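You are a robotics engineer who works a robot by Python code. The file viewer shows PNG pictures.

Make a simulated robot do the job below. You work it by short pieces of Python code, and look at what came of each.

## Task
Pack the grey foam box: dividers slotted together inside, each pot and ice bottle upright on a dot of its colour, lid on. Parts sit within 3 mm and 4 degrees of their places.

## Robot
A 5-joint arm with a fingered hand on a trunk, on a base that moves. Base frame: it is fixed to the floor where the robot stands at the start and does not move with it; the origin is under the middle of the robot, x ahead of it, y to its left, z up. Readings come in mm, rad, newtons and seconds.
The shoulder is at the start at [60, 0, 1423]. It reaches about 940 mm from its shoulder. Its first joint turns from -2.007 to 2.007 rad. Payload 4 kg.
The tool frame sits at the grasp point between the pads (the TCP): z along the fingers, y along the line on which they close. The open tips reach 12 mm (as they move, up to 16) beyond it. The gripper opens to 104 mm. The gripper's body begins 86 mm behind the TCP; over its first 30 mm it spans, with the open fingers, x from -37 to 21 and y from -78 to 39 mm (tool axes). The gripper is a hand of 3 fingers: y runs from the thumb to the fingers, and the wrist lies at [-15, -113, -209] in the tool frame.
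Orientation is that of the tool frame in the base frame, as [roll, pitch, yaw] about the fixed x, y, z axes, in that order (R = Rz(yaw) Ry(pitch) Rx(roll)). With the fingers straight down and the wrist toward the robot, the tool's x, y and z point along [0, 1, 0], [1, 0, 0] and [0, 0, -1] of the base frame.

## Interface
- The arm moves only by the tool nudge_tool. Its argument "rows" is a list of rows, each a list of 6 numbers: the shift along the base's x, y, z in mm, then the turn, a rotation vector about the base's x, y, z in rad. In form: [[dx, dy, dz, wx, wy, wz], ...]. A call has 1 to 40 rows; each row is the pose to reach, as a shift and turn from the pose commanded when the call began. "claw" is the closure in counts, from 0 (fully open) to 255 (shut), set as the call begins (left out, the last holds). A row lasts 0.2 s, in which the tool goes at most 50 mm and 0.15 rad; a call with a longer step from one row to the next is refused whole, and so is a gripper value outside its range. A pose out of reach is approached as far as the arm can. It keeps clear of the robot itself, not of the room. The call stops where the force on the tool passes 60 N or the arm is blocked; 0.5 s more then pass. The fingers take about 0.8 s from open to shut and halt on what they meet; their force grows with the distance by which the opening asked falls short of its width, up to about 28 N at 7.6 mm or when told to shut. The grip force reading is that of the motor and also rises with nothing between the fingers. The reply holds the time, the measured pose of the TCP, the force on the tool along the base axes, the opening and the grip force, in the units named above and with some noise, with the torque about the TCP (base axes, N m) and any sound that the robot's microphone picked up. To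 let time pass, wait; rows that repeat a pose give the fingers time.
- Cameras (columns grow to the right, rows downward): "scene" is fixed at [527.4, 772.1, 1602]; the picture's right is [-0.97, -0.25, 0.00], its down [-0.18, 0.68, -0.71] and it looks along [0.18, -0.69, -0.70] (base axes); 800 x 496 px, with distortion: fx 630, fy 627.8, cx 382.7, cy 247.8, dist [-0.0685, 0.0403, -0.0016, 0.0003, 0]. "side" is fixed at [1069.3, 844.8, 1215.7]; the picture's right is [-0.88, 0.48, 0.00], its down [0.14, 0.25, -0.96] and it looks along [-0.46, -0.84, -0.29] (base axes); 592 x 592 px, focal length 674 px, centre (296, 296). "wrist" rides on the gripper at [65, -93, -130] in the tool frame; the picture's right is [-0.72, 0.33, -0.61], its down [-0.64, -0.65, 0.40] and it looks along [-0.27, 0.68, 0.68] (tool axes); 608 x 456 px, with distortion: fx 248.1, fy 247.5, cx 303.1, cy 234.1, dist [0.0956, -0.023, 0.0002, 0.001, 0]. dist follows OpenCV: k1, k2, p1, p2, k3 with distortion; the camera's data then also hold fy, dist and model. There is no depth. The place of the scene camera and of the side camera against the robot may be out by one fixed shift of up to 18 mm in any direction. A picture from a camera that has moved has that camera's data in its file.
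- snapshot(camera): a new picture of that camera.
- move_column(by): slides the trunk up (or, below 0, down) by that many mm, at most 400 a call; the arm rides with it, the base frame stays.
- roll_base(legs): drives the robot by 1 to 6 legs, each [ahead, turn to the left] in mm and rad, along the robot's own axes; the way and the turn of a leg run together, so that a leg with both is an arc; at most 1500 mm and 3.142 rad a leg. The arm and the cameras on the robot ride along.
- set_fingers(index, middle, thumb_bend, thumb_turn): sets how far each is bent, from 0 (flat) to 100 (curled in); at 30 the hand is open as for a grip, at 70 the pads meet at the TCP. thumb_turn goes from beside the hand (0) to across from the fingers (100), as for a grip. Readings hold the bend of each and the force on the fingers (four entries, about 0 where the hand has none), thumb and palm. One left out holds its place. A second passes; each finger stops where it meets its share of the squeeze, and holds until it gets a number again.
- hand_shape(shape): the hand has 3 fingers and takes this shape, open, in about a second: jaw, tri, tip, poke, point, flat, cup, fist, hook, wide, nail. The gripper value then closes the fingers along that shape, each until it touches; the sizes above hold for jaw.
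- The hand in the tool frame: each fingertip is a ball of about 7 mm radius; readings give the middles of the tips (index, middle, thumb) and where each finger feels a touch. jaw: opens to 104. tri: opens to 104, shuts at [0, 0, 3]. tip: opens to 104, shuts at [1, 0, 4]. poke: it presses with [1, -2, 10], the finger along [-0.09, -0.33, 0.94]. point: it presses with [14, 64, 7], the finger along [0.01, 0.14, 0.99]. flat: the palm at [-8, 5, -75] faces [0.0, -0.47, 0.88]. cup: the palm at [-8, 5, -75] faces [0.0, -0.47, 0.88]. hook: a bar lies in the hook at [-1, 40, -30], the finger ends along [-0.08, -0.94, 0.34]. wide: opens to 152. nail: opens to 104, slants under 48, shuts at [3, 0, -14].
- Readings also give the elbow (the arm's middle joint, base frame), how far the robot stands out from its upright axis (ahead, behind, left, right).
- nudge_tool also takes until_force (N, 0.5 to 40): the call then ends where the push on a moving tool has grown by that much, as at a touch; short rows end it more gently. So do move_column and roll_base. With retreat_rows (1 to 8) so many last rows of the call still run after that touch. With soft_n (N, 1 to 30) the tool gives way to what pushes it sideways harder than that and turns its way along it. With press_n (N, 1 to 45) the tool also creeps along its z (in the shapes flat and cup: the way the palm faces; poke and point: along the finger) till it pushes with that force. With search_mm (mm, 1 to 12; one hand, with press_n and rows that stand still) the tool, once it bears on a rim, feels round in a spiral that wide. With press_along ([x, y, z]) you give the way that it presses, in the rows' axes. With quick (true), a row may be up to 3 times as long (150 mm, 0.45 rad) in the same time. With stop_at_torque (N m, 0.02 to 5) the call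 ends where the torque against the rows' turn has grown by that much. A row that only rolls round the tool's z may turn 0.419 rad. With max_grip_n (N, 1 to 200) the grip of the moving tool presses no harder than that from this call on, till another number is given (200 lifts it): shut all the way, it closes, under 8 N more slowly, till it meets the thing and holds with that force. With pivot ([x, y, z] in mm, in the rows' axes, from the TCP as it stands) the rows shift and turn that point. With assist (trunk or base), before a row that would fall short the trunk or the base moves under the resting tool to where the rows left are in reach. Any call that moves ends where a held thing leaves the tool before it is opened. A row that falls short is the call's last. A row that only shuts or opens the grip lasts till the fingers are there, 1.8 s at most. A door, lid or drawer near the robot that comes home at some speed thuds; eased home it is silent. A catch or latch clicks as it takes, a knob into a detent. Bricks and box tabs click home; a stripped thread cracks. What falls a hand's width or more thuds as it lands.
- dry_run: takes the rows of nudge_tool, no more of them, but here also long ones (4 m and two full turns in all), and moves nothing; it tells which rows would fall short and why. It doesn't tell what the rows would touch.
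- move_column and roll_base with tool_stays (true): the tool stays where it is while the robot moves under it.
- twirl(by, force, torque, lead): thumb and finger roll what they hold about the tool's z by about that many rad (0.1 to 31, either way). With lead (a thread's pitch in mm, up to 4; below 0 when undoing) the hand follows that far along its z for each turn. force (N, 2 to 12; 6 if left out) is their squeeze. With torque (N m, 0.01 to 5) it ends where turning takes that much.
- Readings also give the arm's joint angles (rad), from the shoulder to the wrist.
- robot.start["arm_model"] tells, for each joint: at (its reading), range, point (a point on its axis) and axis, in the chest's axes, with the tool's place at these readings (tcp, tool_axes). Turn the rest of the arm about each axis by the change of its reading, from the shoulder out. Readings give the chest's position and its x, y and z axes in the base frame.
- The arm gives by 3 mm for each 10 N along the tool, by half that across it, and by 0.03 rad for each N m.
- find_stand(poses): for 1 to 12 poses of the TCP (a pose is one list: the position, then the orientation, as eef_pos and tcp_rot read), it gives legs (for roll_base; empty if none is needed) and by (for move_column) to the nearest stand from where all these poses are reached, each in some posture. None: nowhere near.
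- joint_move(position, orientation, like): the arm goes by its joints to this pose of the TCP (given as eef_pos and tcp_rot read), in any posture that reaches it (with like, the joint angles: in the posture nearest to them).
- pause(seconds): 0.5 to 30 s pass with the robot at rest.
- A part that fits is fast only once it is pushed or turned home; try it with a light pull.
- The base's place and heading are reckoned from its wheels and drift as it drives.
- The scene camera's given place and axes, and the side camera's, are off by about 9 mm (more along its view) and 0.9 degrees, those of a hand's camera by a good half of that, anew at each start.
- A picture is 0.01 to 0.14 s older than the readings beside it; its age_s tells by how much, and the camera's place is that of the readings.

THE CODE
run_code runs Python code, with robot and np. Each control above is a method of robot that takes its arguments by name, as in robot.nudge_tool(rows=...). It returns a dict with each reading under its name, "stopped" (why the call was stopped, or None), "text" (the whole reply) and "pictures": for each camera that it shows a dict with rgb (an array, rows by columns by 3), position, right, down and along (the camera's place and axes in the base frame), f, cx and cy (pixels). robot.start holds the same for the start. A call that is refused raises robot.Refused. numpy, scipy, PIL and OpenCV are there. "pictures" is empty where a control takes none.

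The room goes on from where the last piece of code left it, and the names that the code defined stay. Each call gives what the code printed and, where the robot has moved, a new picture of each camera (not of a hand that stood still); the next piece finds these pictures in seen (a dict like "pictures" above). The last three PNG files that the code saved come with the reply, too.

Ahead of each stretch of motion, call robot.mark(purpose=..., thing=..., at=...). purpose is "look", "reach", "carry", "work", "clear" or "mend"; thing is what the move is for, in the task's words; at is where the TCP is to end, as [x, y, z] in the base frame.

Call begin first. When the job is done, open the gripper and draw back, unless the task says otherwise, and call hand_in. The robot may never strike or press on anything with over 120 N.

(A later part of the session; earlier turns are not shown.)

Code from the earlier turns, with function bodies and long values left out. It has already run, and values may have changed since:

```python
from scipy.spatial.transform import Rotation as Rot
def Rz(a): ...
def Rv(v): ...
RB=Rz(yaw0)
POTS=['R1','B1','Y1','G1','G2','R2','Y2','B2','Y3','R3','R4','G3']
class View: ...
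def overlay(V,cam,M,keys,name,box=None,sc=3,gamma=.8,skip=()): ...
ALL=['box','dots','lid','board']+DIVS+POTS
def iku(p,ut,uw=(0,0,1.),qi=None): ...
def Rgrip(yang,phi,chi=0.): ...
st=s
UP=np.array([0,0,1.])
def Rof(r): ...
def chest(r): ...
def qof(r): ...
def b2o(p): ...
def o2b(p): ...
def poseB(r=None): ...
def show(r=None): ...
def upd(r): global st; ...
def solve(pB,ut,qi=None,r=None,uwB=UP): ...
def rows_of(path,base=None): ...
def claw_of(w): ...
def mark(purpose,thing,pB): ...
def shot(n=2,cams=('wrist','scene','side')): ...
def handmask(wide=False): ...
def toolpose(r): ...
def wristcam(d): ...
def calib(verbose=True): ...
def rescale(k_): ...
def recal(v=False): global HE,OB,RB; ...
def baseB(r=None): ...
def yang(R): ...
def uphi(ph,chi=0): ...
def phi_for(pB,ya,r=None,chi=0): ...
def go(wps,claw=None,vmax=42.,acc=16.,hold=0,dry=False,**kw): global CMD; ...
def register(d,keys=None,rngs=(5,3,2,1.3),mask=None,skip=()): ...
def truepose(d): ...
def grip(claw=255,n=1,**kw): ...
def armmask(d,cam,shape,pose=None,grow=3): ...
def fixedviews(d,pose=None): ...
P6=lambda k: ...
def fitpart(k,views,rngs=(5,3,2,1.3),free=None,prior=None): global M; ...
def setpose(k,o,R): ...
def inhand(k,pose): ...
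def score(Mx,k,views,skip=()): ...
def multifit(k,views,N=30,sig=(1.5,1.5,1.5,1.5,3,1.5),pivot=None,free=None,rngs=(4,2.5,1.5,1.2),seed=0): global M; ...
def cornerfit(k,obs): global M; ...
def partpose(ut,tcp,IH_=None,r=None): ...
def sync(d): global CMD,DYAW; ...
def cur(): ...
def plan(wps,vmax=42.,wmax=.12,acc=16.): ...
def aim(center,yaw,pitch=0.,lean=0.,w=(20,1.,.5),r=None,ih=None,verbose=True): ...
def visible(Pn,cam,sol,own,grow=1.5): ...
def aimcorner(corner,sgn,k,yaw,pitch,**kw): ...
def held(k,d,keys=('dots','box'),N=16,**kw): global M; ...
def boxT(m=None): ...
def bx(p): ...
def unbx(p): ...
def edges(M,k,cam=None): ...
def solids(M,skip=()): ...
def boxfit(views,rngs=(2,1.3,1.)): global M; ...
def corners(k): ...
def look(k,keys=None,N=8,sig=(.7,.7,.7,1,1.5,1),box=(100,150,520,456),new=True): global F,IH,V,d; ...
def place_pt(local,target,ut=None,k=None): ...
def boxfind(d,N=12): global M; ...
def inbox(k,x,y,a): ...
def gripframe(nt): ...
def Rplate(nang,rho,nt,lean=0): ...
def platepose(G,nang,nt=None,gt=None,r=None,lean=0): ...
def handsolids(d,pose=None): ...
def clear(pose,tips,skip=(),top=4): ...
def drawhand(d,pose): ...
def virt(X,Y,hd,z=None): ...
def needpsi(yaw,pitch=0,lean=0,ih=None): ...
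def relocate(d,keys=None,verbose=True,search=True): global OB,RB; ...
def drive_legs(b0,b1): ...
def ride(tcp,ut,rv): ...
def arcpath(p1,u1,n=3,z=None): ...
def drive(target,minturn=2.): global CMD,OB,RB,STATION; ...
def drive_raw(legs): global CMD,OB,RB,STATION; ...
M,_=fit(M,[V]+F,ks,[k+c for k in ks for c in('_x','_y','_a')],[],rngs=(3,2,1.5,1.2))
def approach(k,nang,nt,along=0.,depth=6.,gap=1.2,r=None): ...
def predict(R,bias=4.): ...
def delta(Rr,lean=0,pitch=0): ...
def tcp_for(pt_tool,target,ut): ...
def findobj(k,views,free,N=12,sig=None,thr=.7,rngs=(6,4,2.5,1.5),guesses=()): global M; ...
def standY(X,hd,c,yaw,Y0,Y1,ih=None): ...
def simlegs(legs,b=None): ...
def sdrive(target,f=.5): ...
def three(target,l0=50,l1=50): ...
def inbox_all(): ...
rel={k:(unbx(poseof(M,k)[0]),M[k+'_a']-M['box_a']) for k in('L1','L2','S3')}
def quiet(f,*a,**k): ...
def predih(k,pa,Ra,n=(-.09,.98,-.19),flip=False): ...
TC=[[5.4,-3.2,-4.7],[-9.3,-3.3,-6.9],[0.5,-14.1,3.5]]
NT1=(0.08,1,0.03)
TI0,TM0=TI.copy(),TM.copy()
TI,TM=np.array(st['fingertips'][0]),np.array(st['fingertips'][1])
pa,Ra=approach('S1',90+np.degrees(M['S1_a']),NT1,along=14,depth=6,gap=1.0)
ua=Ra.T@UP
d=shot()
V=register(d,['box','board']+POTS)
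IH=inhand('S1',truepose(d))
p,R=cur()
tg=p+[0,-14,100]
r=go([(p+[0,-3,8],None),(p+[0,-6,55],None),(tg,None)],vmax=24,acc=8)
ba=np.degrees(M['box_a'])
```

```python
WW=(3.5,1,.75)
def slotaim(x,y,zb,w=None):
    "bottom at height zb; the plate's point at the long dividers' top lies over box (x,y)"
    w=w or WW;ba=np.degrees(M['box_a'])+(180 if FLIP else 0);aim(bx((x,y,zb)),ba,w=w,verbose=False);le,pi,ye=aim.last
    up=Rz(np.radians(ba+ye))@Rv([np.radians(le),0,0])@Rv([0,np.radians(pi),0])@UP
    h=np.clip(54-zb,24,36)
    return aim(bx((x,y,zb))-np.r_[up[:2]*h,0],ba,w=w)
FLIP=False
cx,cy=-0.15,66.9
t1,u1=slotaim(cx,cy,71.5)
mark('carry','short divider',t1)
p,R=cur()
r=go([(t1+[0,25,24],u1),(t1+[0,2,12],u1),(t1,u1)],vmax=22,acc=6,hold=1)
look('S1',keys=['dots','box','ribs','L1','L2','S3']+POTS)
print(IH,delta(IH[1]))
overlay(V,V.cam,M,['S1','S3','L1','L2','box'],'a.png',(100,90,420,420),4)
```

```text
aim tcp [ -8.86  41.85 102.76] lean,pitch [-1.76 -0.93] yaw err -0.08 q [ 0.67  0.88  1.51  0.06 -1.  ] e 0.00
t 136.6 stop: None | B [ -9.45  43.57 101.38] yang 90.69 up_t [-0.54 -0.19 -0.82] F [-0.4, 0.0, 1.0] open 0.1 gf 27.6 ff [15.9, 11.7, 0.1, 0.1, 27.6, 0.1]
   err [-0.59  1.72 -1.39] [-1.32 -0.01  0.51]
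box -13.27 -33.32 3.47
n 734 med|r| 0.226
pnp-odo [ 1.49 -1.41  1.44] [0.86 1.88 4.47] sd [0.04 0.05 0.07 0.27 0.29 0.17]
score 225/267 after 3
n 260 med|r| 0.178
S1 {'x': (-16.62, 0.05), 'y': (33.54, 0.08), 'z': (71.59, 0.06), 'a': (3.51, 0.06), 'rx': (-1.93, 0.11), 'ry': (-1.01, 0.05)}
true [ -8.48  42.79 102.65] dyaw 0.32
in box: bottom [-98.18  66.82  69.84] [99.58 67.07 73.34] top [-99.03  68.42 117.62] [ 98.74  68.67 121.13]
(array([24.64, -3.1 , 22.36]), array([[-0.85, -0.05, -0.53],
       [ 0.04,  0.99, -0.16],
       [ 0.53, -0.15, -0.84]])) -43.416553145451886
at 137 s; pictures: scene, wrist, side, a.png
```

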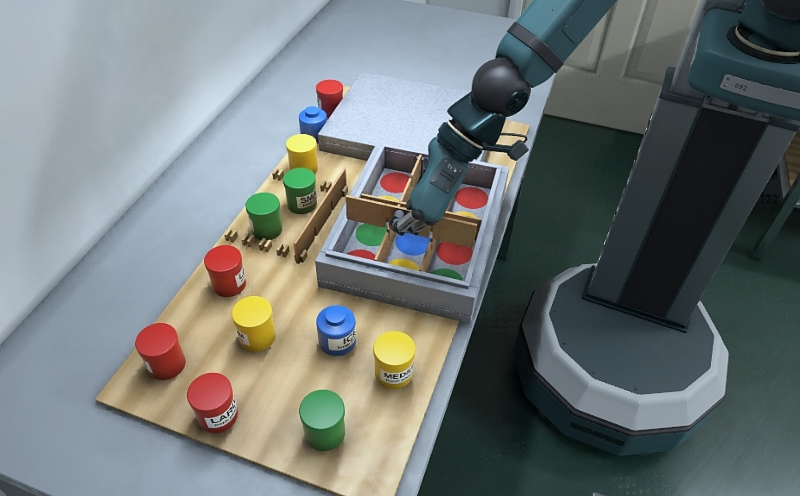

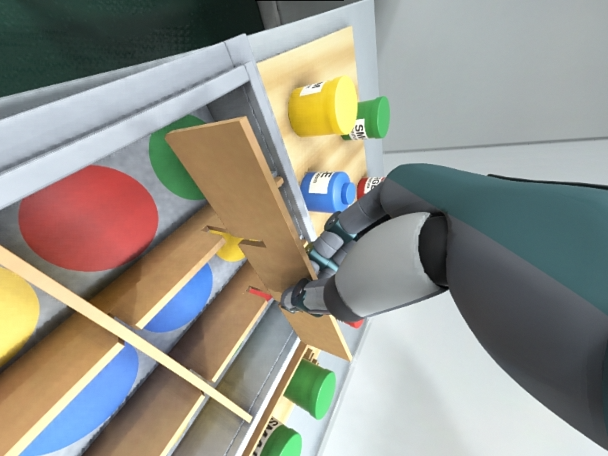

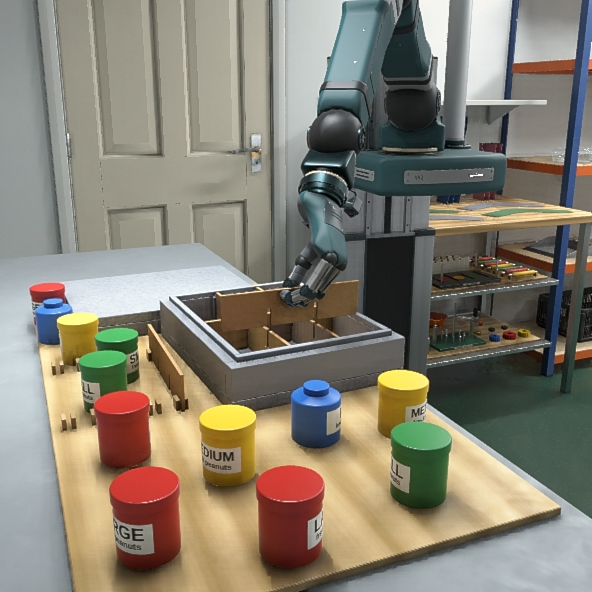

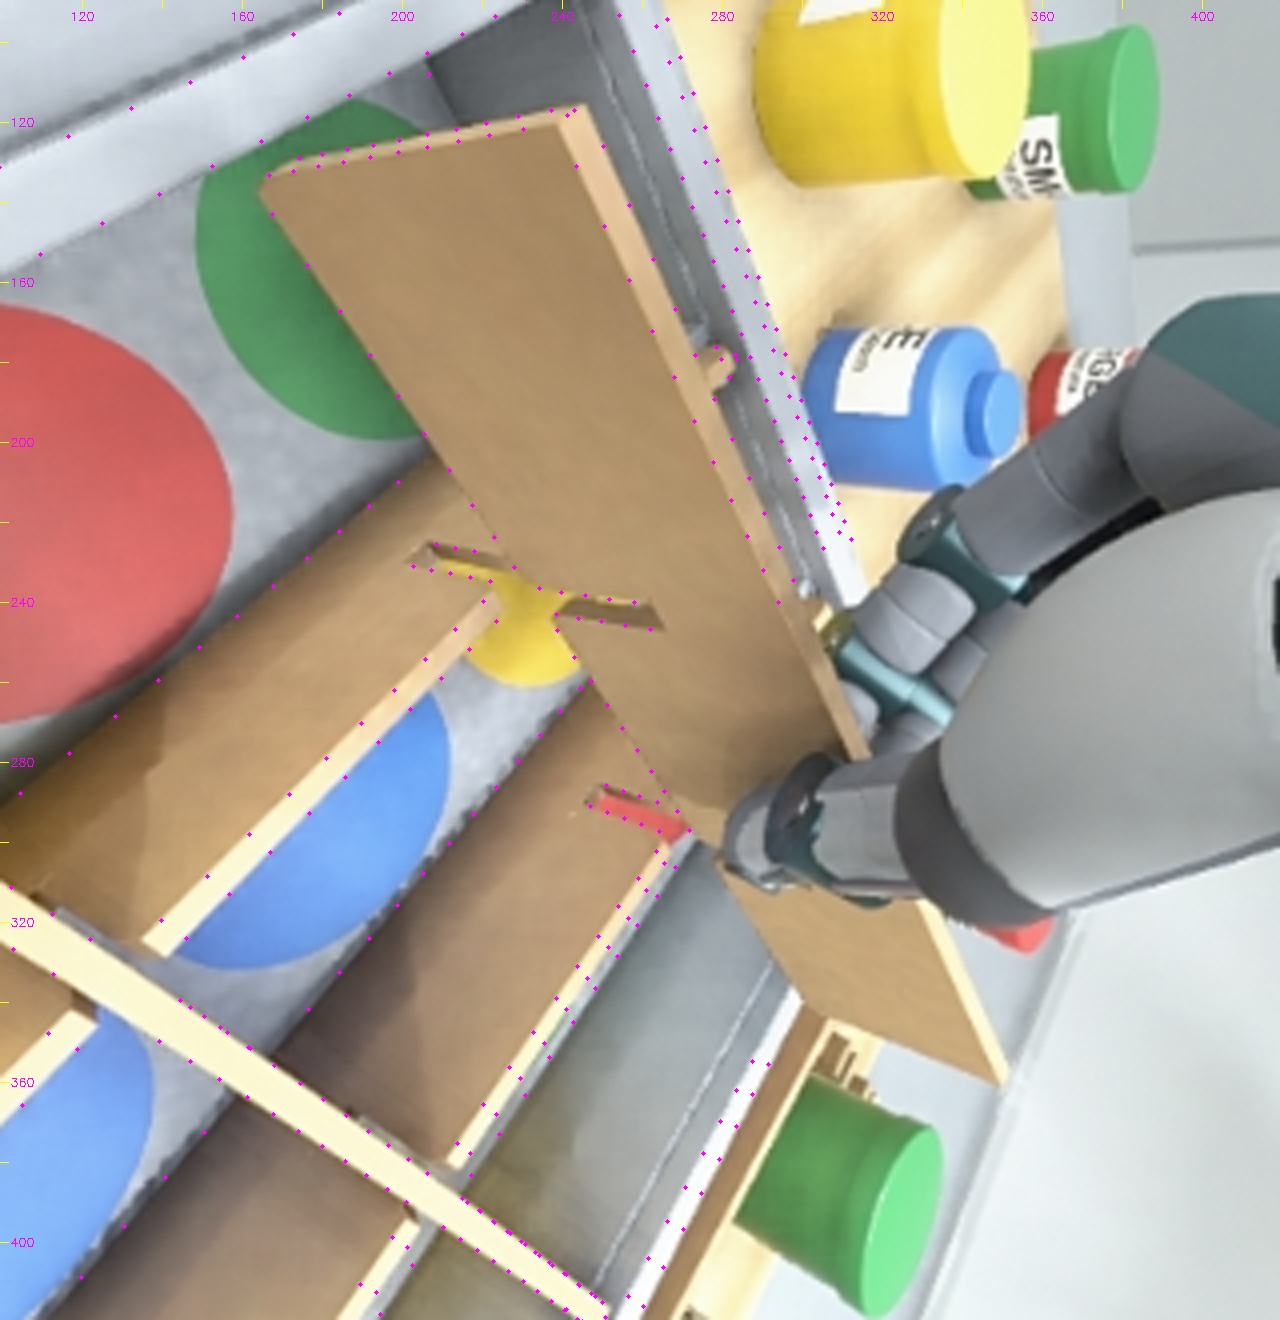

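```python
t1,u1=slotaim(cx,cy,46)
mark('carry','short divider',t1)
p,R=cur()
r=go([(np.r_[t1[:2],p[2]-2],u1),(t1,u1)],vmax=4,acc=3,hold=1,until_force=4)
look('S1',keys=['dots','box','ribs','L1','L2','S3']+POTS)
print(IH,delta(IH[1]))
t2,u2=slotaim(cx,cy,M['zf']-1);a_,b_,q_,e_=solve(t2,u2,qof(st));print(clear((t2,RB.T@b_),st['fingertips'],skip=('S1',)))
overlay(V,V.cam,M,['S1','S3','L1','L2','box'],'a.png',(100,90,420,420),4)
```

```text
aim tcp [-8.84 41.9  77.07] lean,pitch [-1.85 -0.98] yaw err -0.09 q [ 0.67  0.93  1.5   0.02 -1.  ] e 0.00
t 138.6 stop: None | B [-9.97 40.23 77.18] yang 90.69 up_t [-0.54 -0.19 -0.82] F [0.1, -0.2, -0.4] open 0.1 gf 27.2 ff [16.0, 11.7, 0.1, 0.0, 27.6, 0.0]
   err [-1.12 -1.68  0.11] [-2.17 -2.57  3.34]
box -13.32 -33.29 3.48
n 629 med|r| 0.276
pnp-odo [1.3  1.03 0.09] [-0.18  1.63  4.08] sd [0.04 0.04 0.06 0.26 0.28 0.17]
score 159/191 after 35
n 179 med|r| 0.162
S1 {'x': (-17.27, 0.07), 'y': (32.64, 0.09), 'z': (45.89, 0.07), 'a': (3.53, 0.07), 'rx': (-1.87, 0.13), 'ry': (-0.96, 0.06)}
true [-9.14 41.75 77.05] dyaw 0.25
in box: bottom [-98.83  65.91  44.23] [98.94 66.19 47.54] top [-99.63  67.46  92.01] [98.14 67.75 95.32]
(array([24.67, -2.91, 22.43]), array([[-0.85, -0.05, -0.53],
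       [ 0.04,  0.99, -0.16],
       [ 0.53, -0.16, -0.83]])) -43.61016138444239
aim tcp [-8.73 41.48 47.95] lean,pitch [-1.78 -0.94] yaw err -0.08 q [ 0.67  0.99  1.48 -0.02 -1.  ] e 0.00
[('L2', (2.5, 10)), ('L1', (7.8, 20)), ('box', (9.3, 25)), ('board', (38.3, 32))]
at 139 s; pictures: scene, wrist, side, a.png
```

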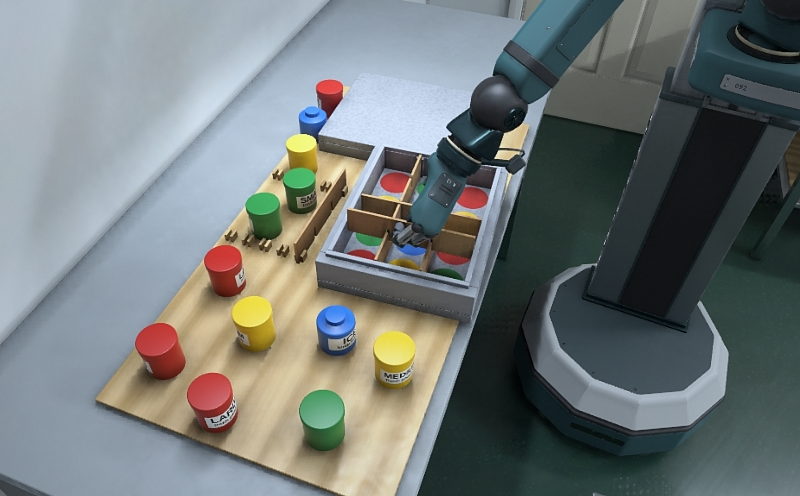

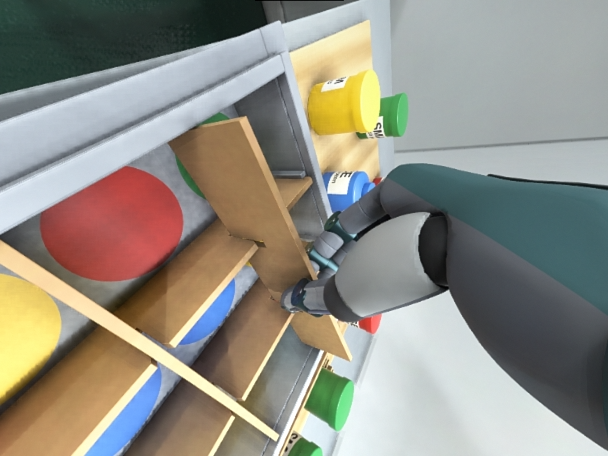

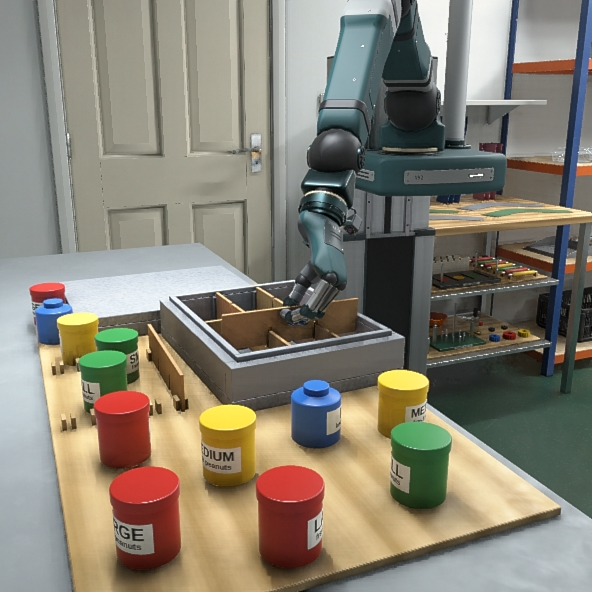

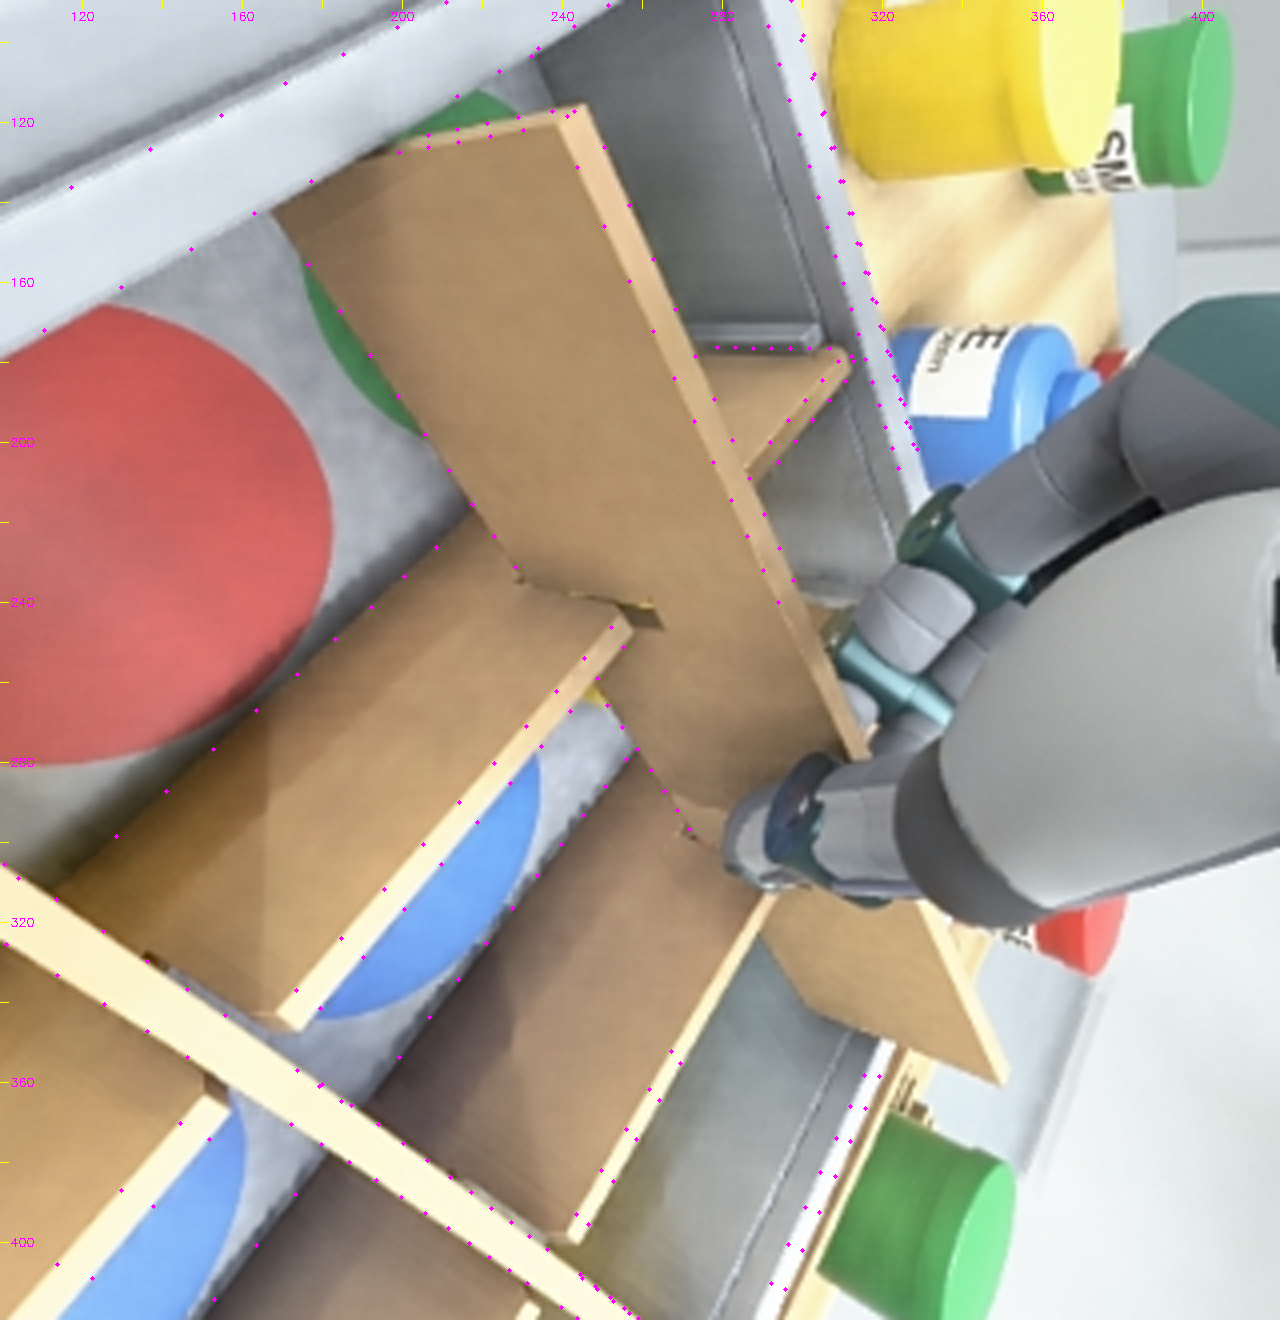

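```python
mark('carry','short divider',t2)
r=go([(t2,u2)],vmax=4,acc=3,hold=1,until_force=5)
look('S1',keys=['dots','box','ribs','L1','L2','S3']+POTS)
print(IH,delta(IH[1]))
overlay(V,V.cam,M,['S1','S3','L1','L2','box'],'a.png',(100,90,420,420),4)
```

```text
t 140.7 stop: None | B [-7.93 40.37 48.78] yang 90.16 up_t [-0.54 -0.19 -0.82] F [-0.5, -0.3, 0.4] open 0.1 gf 27.8 ff [16.3, 11.5, 0.1, 0.0, 27.5, 0.0]
   err [ 0.8  -1.11  0.83] [ 1.04 -0.72 -6.68]
box -13.18 -33.48 3.45
n 501 med|r| 0.284
pnp-odo [ 0.94  0.05 -0.3 ] [2.58 0.87 5.15] sd [0.02 0.03 0.05 0.24 0.24 0.18]
score 102/117 after 5
n 114 med|r| 0.135
S1 {'x': (-15.5, 0.35), 'y': (31.94, 0.13), 'z': (17.89, 0.1), 'a': (3.08, 0.09), 'rx': (-1.62, 0.13), 'ry': (-0.06, 0.08)}
true [-7.49 41.27 48.58] dyaw 0.19
in box: bottom [-97.28  66.08  17.78] [100.51  64.81  18.  ] top [-97.33  67.43  65.58] [100.46  66.16  65.8 ]
(array([24.27, -3.45, 22.19]), array([[-0.84, -0.05, -0.54],
       [ 0.04,  0.99, -0.16],
       [ 0.54, -0.16, -0.83]])) -44.32822848501841
at 141 s; pictures: scene, wrist, side, a.png
```

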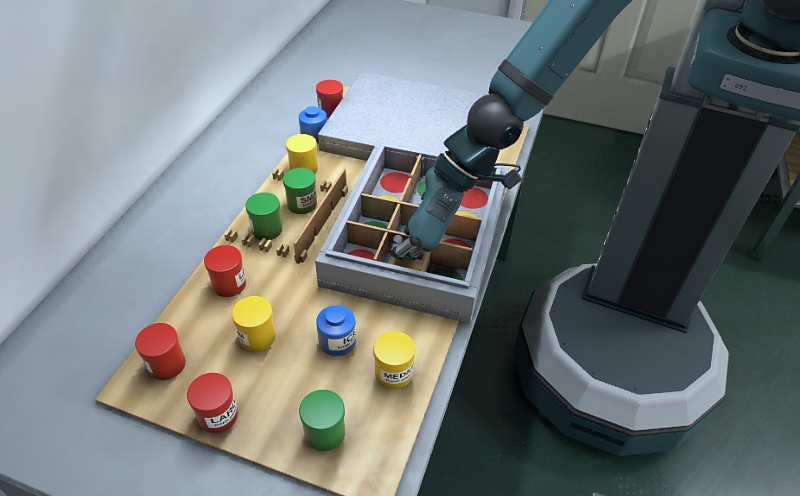

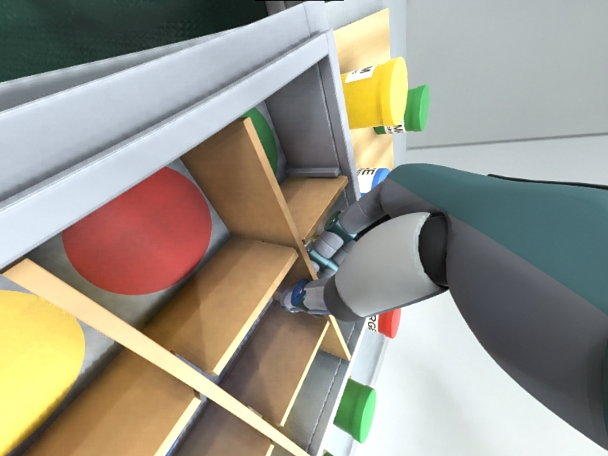

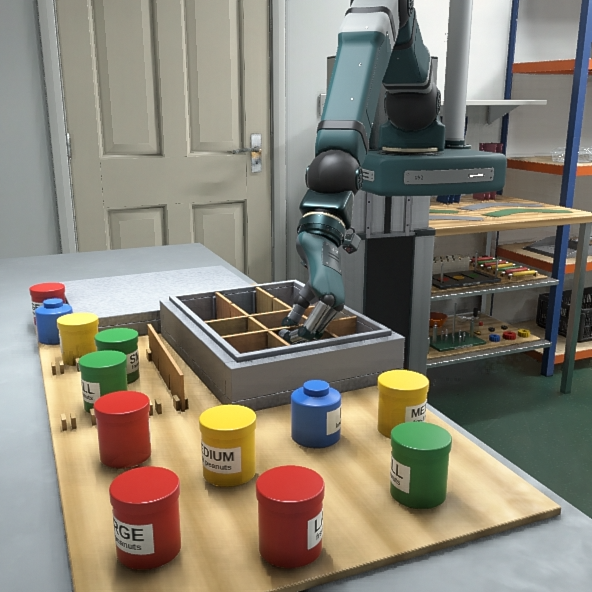

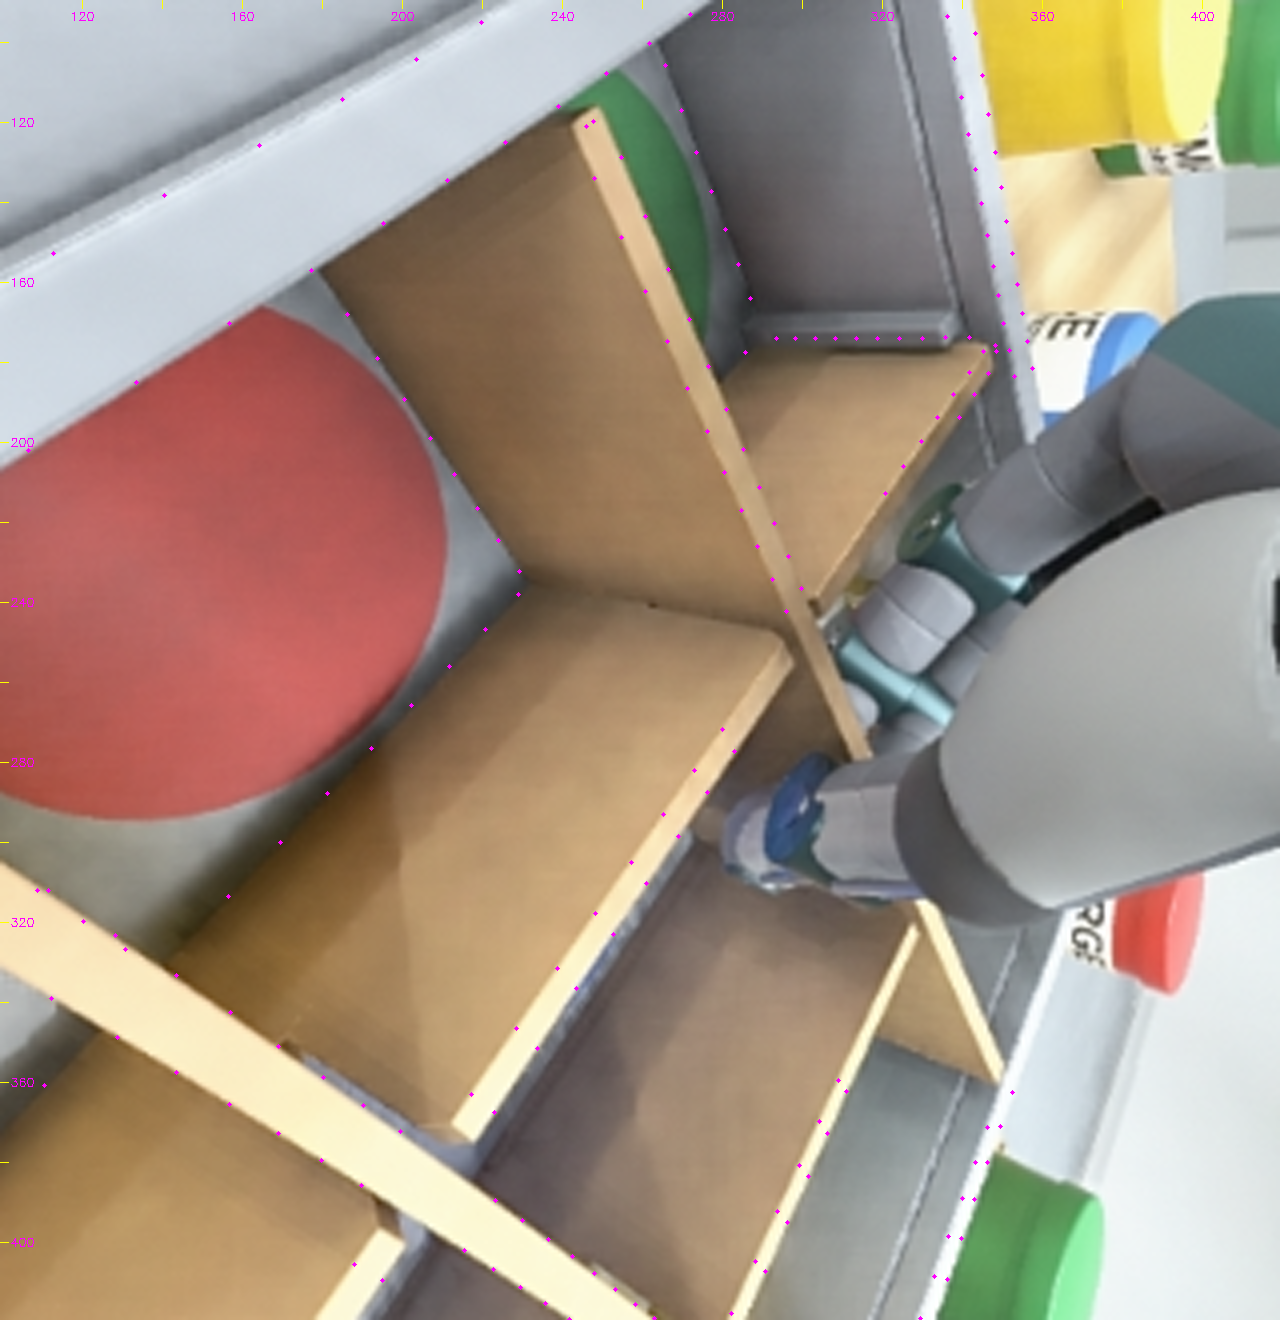

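```python
mark('clear','short divider',cur()[0]+[0,0,66])
upd(robot.set_fingers(index=73,middle=73,thumb_bend=48));print(st['fingertips'],st['bend'],st['finger forces'])
IH_S1=IH
d=shot();rel['S1']=(np.array([-.15,66.9,0]),0.);boxfind(d);inbox_all()
V=register(d,['dots','box']+POTS);sync(d);print(clear(truepose(d),st['fingertips']))
ba=np.degrees(M['box_a'])
TI,TM=TI0.copy(),TM0.copy()
for nt in [(-0.06,.99,-.12),(0,.99,-.12),(-0.06,1,-.06)]:
   for al in (18,22):
    pa,Ra=quiet(approach,'S2',np.degrees(M['S2_a'])-90,nt,along=al,depth=6);ih=predih('S2',pa,Ra,flip=True,n=(-.07,.98,-.18))
    print(nt,al,(Ra.T@UP).round(2),clear((pa,Ra),st['fingertips'],top=4,skip=('S2',))[:3],'delta %.1f'%delta(ih[1]),solve(pa,Ra.T@UP)[2:])
    cc=bx((0,-69,M['zf']));Yq,q,e=standY(-505,55,cc,ba+180,350,700,ih=ih);_,_,Rt=needpsi(ba+180,ih=ih)
    print('    place stand',round(Yq),q,round(e,1),clear((cc-Rt@ih[0],Rt),TC,skip=('S2',))[:3])
print([ (j['range']) for j in robot.start['arm_model']['joints']] if 'joints' in robot.start['arm_model'] else robot.start['arm_model'])
```

```text
t 141.9 stop: None | B [-7.9  40.17 48.58] yang 90.16 up_t [-0.54 -0.19 -0.82] F [0.4, 0.4, -0.2] open 23.6 gf 0.0 ff [0.0, 0.1, 0.0, 0.1, 0.1, 0.0]
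[[5.1, 0.0, 0.0], [-9.8, 0.3, -0.5], [-6.4, -37.0, 3.2]] [73.0, 73.0, 56.0, 100.0] [0.0, 0.1, 0.0, 0.1, 0.1, 0.0]
score 1.77 box -12.77 -34.63 3.42
n 367 med|r| 0.328
pnp-odo [ 1.01 -0.14 -0.36] [3.03 0.28 5.49] sd [0.03 0.05 0.07 0.29 0.27 0.2 ]
true [-7.36 40.97 48.43] dyaw 0.23
[('S1', (-1.4, 0)), ('L2', (3.4, 10)), ('L1', (4.6, 20)), ('box', (8.8, 25))]
(-0.06, 0.99, -0.12) 18 [ 0.35 -0.09 -0.93] [('G1', (-3.4, 26)), ('G2', (10.8, 9)), ('box', (12.5, 32))] delta 37.6 (array([0.92, 1.39, 0.68, 0.43, 0.62]), np.float64(3.1073811625055076e-13))
Traceback (most recent call last):
  File "code94", line 12, in <module>
    cc=bx((0,-69,M['zf']));Yq,q,e=standY(-505,55,cc,ba+180,350,700,ih=ih);_,_,Rt=needpsi(ba+180,ih=ih)
                                  ~~~~~~^^^^^^^^^^^^^^^^^^^^^^^^^^^^^^^^^
  File "code76", line 6, in standY
    Y=brentq(f,Y0,Y1,xtol=.5);a,b,q,e=solve(tcp,ut,r=virt(X,Y,hd));return Y,q,e
ValueError: f(a) and f(b) must have different signs
at 142 s; pictures: scene, wrist, side
```

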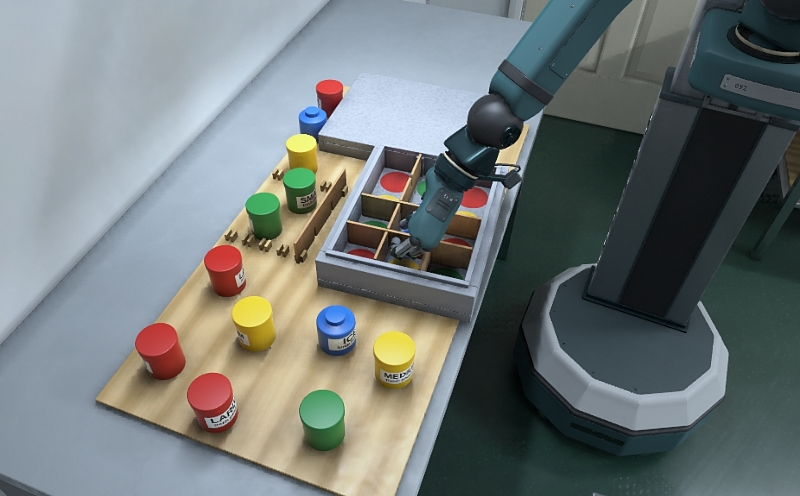

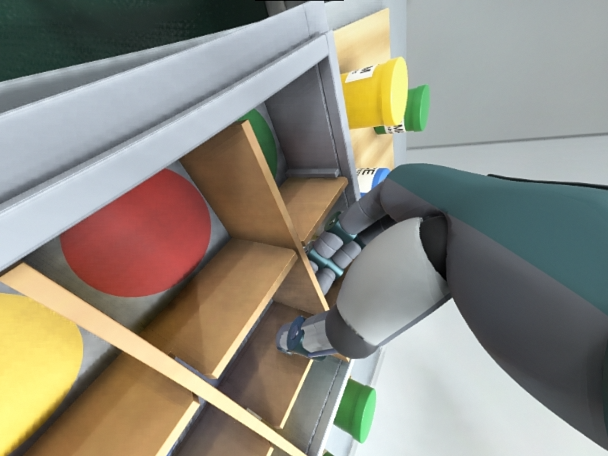

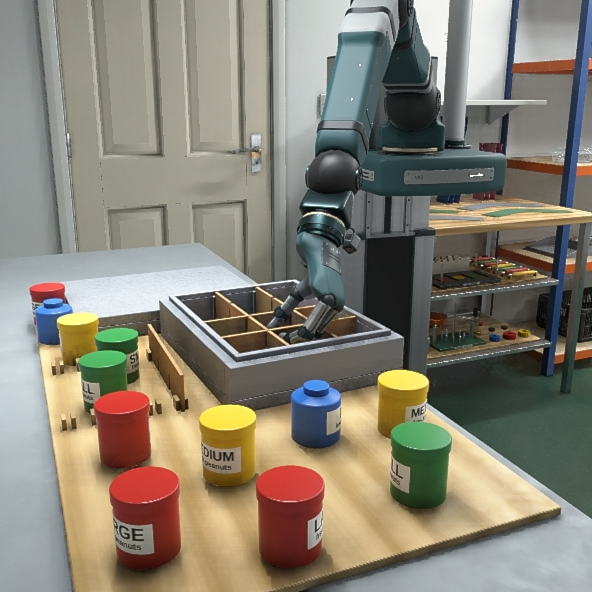

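```python
def standY(X,hd,c,yaw,Y0=None,Y1=None,ih=None):
    ps,_,Rt=needpsi(yaw,ih=ih);ih=ih or IH;tcp=np.array(c)-Rt@ih[0];ut=Rt.T@UP
    Y=tcp[1]-(tcp[0]-X-60*np.cos(np.radians(hd)))*np.tan(np.radians(ps))-60*np.sin(np.radians(hd))
    for i in range(8):
        a,b,q,e=solve(tcp,ut,r=virt(X,Y,hd));er=Rot.from_matrix(RB.T@b@Rt.T).as_rotvec()[2]
        Y+=np.clip(er*(tcp[0]-X)/np.cos(np.radians(ps))**2*.9,-40,40)
    return Y,q,e
for nt in [(-0.06,.99,-.12),(0,.99,-.12),(-0.06,1,-.06)]:
   for al in (18,22):
    pa,Ra=quiet(approach,'S2',np.degrees(M['S2_a'])-90,nt,along=al,depth=6);ih=predih('S2',pa,Ra,flip=True,n=(-.07,.98,-.18))
    print(nt,al,(Ra.T@UP).round(2),clear((pa,Ra),st['fingertips'],top=4,skip=('S2',))[:3],'delta %.1f'%delta(ih[1]),solve(pa,Ra.T@UP)[2])
    cc=bx((0,-69,M['zf']));Yq,q,e=standY(-505,55,cc,ba+180,ih=ih);_,_,Rt=needpsi(ba+180,ih=ih)
    print('    place stand',round(Yq),q,round(e,1),clear((cc-Rt@ih[0],Rt),TC,skip=('S2',))[:3])
print(robot.start['arm_model'])
```

```text
(-0.06, 0.99, -0.12) 18 [ 0.35 -0.09 -0.93] [('G1', (-3.4, 26)), ('G2', (10.8, 9)), ('box', (12.5, 32))] delta 37.6 [0.92 1.39 0.68 0.43 0.62]
    place stand 343 [1.82 1.03 1.37 0.15 0.67] 0.0 [('L1', (-0.3, 4)), ('box', (6.5, 25)), ('L2', (27.3, 26))]
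(-0.06, 0.99, -0.12) 22 [ 0.35 -0.09 -0.93] [('G1', (0.2, 26)), ('G2', (8.8, 9)), ('box', (12.8, 32))] delta 37.8 [0.91 1.4  0.65 0.44 0.62]
    place stand 343 [1.81 1.03 1.36 0.15 0.68] 0.0 [('L1', (-4.2, 4)), ('box', (6.5, 25)), ('L2', (30.9, 26))]
(0, 0.99, -0.12) 18 [ 0.38 -0.11 -0.92] [('G1', (-7.8, 26)), ('box', (11.9, 32)), ('G2', (12.3, 9))] delta 39.7 [0.92 1.38 0.7  0.42 0.68]
    place stand 305 [1.78 0.96 1.53 0.04 0.72] 0.0 [('L1', (0.6, 4)), ('box', (6.4, 25)), ('L2', (25.9, 26))]
(0, 0.99, -0.12) 22 [ 0.38 -0.11 -0.92] [('G1', (-4.1, 26)), ('G2', (10.1, 9)), ('box', (12.1, 32))] delta 39.9 [0.91 1.39 0.68 0.42 0.69]
    place stand 305 [1.78 0.96 1.52 0.04 0.72] 0.0 [('L1', (-3.4, 4)), ('box', (6.4, 25)), ('L2', (29.5, 26))]
(-0.06, 1, -0.06) 18 [ 0.4  -0.03 -0.92] [('G1', (-4.9, 26)), ('box', (11.7, 37)), ('G2', (14.3, 9))] delta 41.3 [0.92 1.33 0.83 0.26 0.65]
    place stand 276 [ 1.75  0.92  1.63 -0.05  0.75] 0.0 [('L1', (0.7, 4)), ('box', (6.3, 25)), ('L2', (25.1, 26))]
(-0.06, 1, -0.06) 22 [ 0.4  -0.03 -0.92] [('G1', (-2.2, 26)), ('box', (12.0, 37)), ('G2', (12.2, 9))] delta 41.6 [0.91 1.34 0.81 0.27 0.65]
    place stand 276 [ 1.75  0.92  1.62 -0.04  0.76] 0.0 [('L1', (-3.2, 4)), ('box', (6.3, 25)), ('L2', (28.8, 26))]
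{'at': [-0.64996, 2.59042, 0.0, 0.91874, 0.0, -2.0101, 0.09913], 'range': [[-1.95477, 1.95477], [-0.31416, 2.70526], [0.0, 0.0], [0.03491, 2.56563], [0.0, 0.0], [-2.00713, 2.00713], [-3.00197, 3.00197]], 'point': [[60.0, -0.2, -99.9], [60.0, -0.2, 0.1], [102.4, 32.1, -86.7], [176.1, 88.1, -308.6], [171.4, 84.6, -427.9], [102.4, 32.1, -653.0], [158.0, 74.4, -648.0]], 'axis': [[0.0, 0.0001, -1.0], [-0.6052, 0.7961, 0.0001], [0.0, 0.0, 0.0], [-0.6052, 0.7961, 0.0001], [0.0, 0.0, 0.0], [-0.6052, 0.7961, 0.0001], [0.794, 0.6037, 0.0716]], 'slides': [False, False, False, False, False, False, False], 'tcp': [280.0, 190.4, -669.7], 'tool_axes': [[-0.6079, 0.7879, 0.0987], [0.4804, 0.2659, 0.8358], [0.6322, 0.5555, -0.5402]]}
at 142 s; pictures: none, as the robot has not moved
```

```python
NT2=(-0.08,.99,-.13)
pa,Ra=approach('S2',np.degrees(M['S2_a'])-90,NT2,along=20,depth=6);ua=Ra.T@UP
p,R=cur();u0=R.T@UP
wp=[(p+[0,2.5,6],None),(p+[0,4,44],None),(p+[25,2,66],u0*.85+ua*.15),(pa+[-25,2,84],u0*.1+ua*.9),(pa+[-2,0,62],ua),(pa+[0,0,36],ua)]
path,rows=go(wp,dry=True,vmax=34,acc=10)
for a_,b_,q_ in path: print(o2b(a_).round(),clear((o2b(a_),RB.T@b_),st['fingertips'],top=2))
```

```text
rho 21.1 tcp [159.18   1.4   33.3 ] q [0.93 1.36 0.74 0.42 0.58] e 0.00 res -0.00
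rho -338.1 tcp [162.27  18.28  35.5 ] q [0.91 1.42 0.62 0.48 0.59] e 0.00 res -0.00
  tips n [10.2  13.48  0.54] t [23.61  8.98 20.  ] z [41.82 38.86 32.77] up_t [ 0.33 -0.1  -0.94]
[-7. 43. 55.] [('S1', (1.1, 0)), ('L1', (4.4, 20))]
[-7. 45. 71.] [('S1', (2.4, 0)), ('L1', (7.8, 20))]
[-6. 45. 97.] [('S1', (22.5, 0)), ('L1', (29.0, 20))]
[  9.  44. 111.] [('S1', (36.5, 0)), ('L1', (36.9, 0))]
[ 22.  43. 115.] [('L1', (39.8, 0)), ('S1', (40.3, 0))]
[ 33.  41. 116.] [('S1', (41.4, 0)), ('L1', (42.0, 0))]
[ 42.  39. 117.] [('S1', (42.3, 0)), ('L1', (45.8, 0))]
[ 51.  37. 117.] [('S1', (43.0, 0)), ('box', (45.9, 20))]
[ 60.  36. 118.] [('S1', (43.7, 0)), ('box', (44.2, 20))]
[ 68.  34. 118.] [('box', (43.8, 20)), ('S1', (44.3, 0))]
[ 76.  32. 118.] [('box', (43.9, 20)), ('S1', (44.9, 0))]
[ 83.  30. 119.] [('box', (44.3, 0)), ('S1', (45.5, 0))]
[ 92.  29. 119.] [('box', (44.7, 0)), ('S1', (46.5, 0))]
[100.  27. 119.] [('box', (45.6, 0)), ('S1', (48.9, 0))]
[109.  25. 119.] [('box', (45.3, 32)), ('S1', (52.9, 0))]
[120.  23. 119.] [('box', (44.4, 32)), ('S1', (54.4, 32))]
[133.  21. 119.] [('box', (44.1, 32)), ('S1', (55.0, 32))]
[149.  19. 114.] [('box', (42.1, 32)), ('G1', (50.2, 20))]
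[161.  18.  94.] [('G1', (29.2, 20)), ('box', (30.8, 32))]
[162.  18.  78.] [('G1', (17.4, 20)), ('box', (19.1, 32))]
[162.  18.  71.] [('G1', (14.1, 21)), ('box', (15.4, 32))]
at 142 s; pictures: none, as the robot has not moved
```

```python
mark('reach','short divider',pa)
r=go(wp,vmax=38,acc=10)
d=shot();F=fixedviews(d,poseB());boxfit(F);inbox_all()
V=register(d,['dots','box','S2','board']+POTS);sync(d);F=fixedviews(d,truepose(d))
findobj('S2',F+[V],['S2_x','S2_y','S2_a','S2_rx'],sig=[1,1,.01,.02],guesses=[(0,0,0,0)],rngs=(2.5,1.5,1.2))
findobj('S1',F+[V],P6('S1'),sig=[.5,.5,.3,.003,.01,.003],guesses=[(0,)*6],rngs=(2,1.5,1.2));corners('S1')
print(st['fingertips'])
overlay(V,V.cam,M,ALL,'a.png',None,2.4)
```

```text
t 146.5 stop: None | B [159.3   16.99  71.06] yang 6.44 up_t [ 0.33 -0.1  -0.94] F [0.3, -0.2, 0.3] open 23.0 gf 0.1 ff [0.0, 0.1, 0.0, 0.0, 0.0, 0.0]
   err [-2.97 -1.22 -0.35] [-1.88  3.51 -0.48]
box -12.73 -34.72 3.42
n 530 med|r| 0.312
pnp-odo [ 0.68  0.39 -0.32] [ 3.75 -0.37  2.85] sd [0.1  0.08 0.08 0.34 0.53 0.16]
true [160.06  18.18  70.73] dyaw 0.31
S2 score 0.80 n 350 [146.87  -2.89  89.95  -0.1 ]
S1 score 0.84 n 158 [-16.92  30.55  17.39   3.58  -1.33  -0.15]
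in box: bottom [-99.18  65.12  17.14] [98.61 65.68 17.64] top [-99.31  66.23  64.94] [98.49 66.79 65.44]
[[5.1, 0.0, 0.0], [-9.8, 0.3, -0.5], [-6.1, -36.4, 2.2]]
at 147 s; pictures: scene, wrist, side, a.png
```

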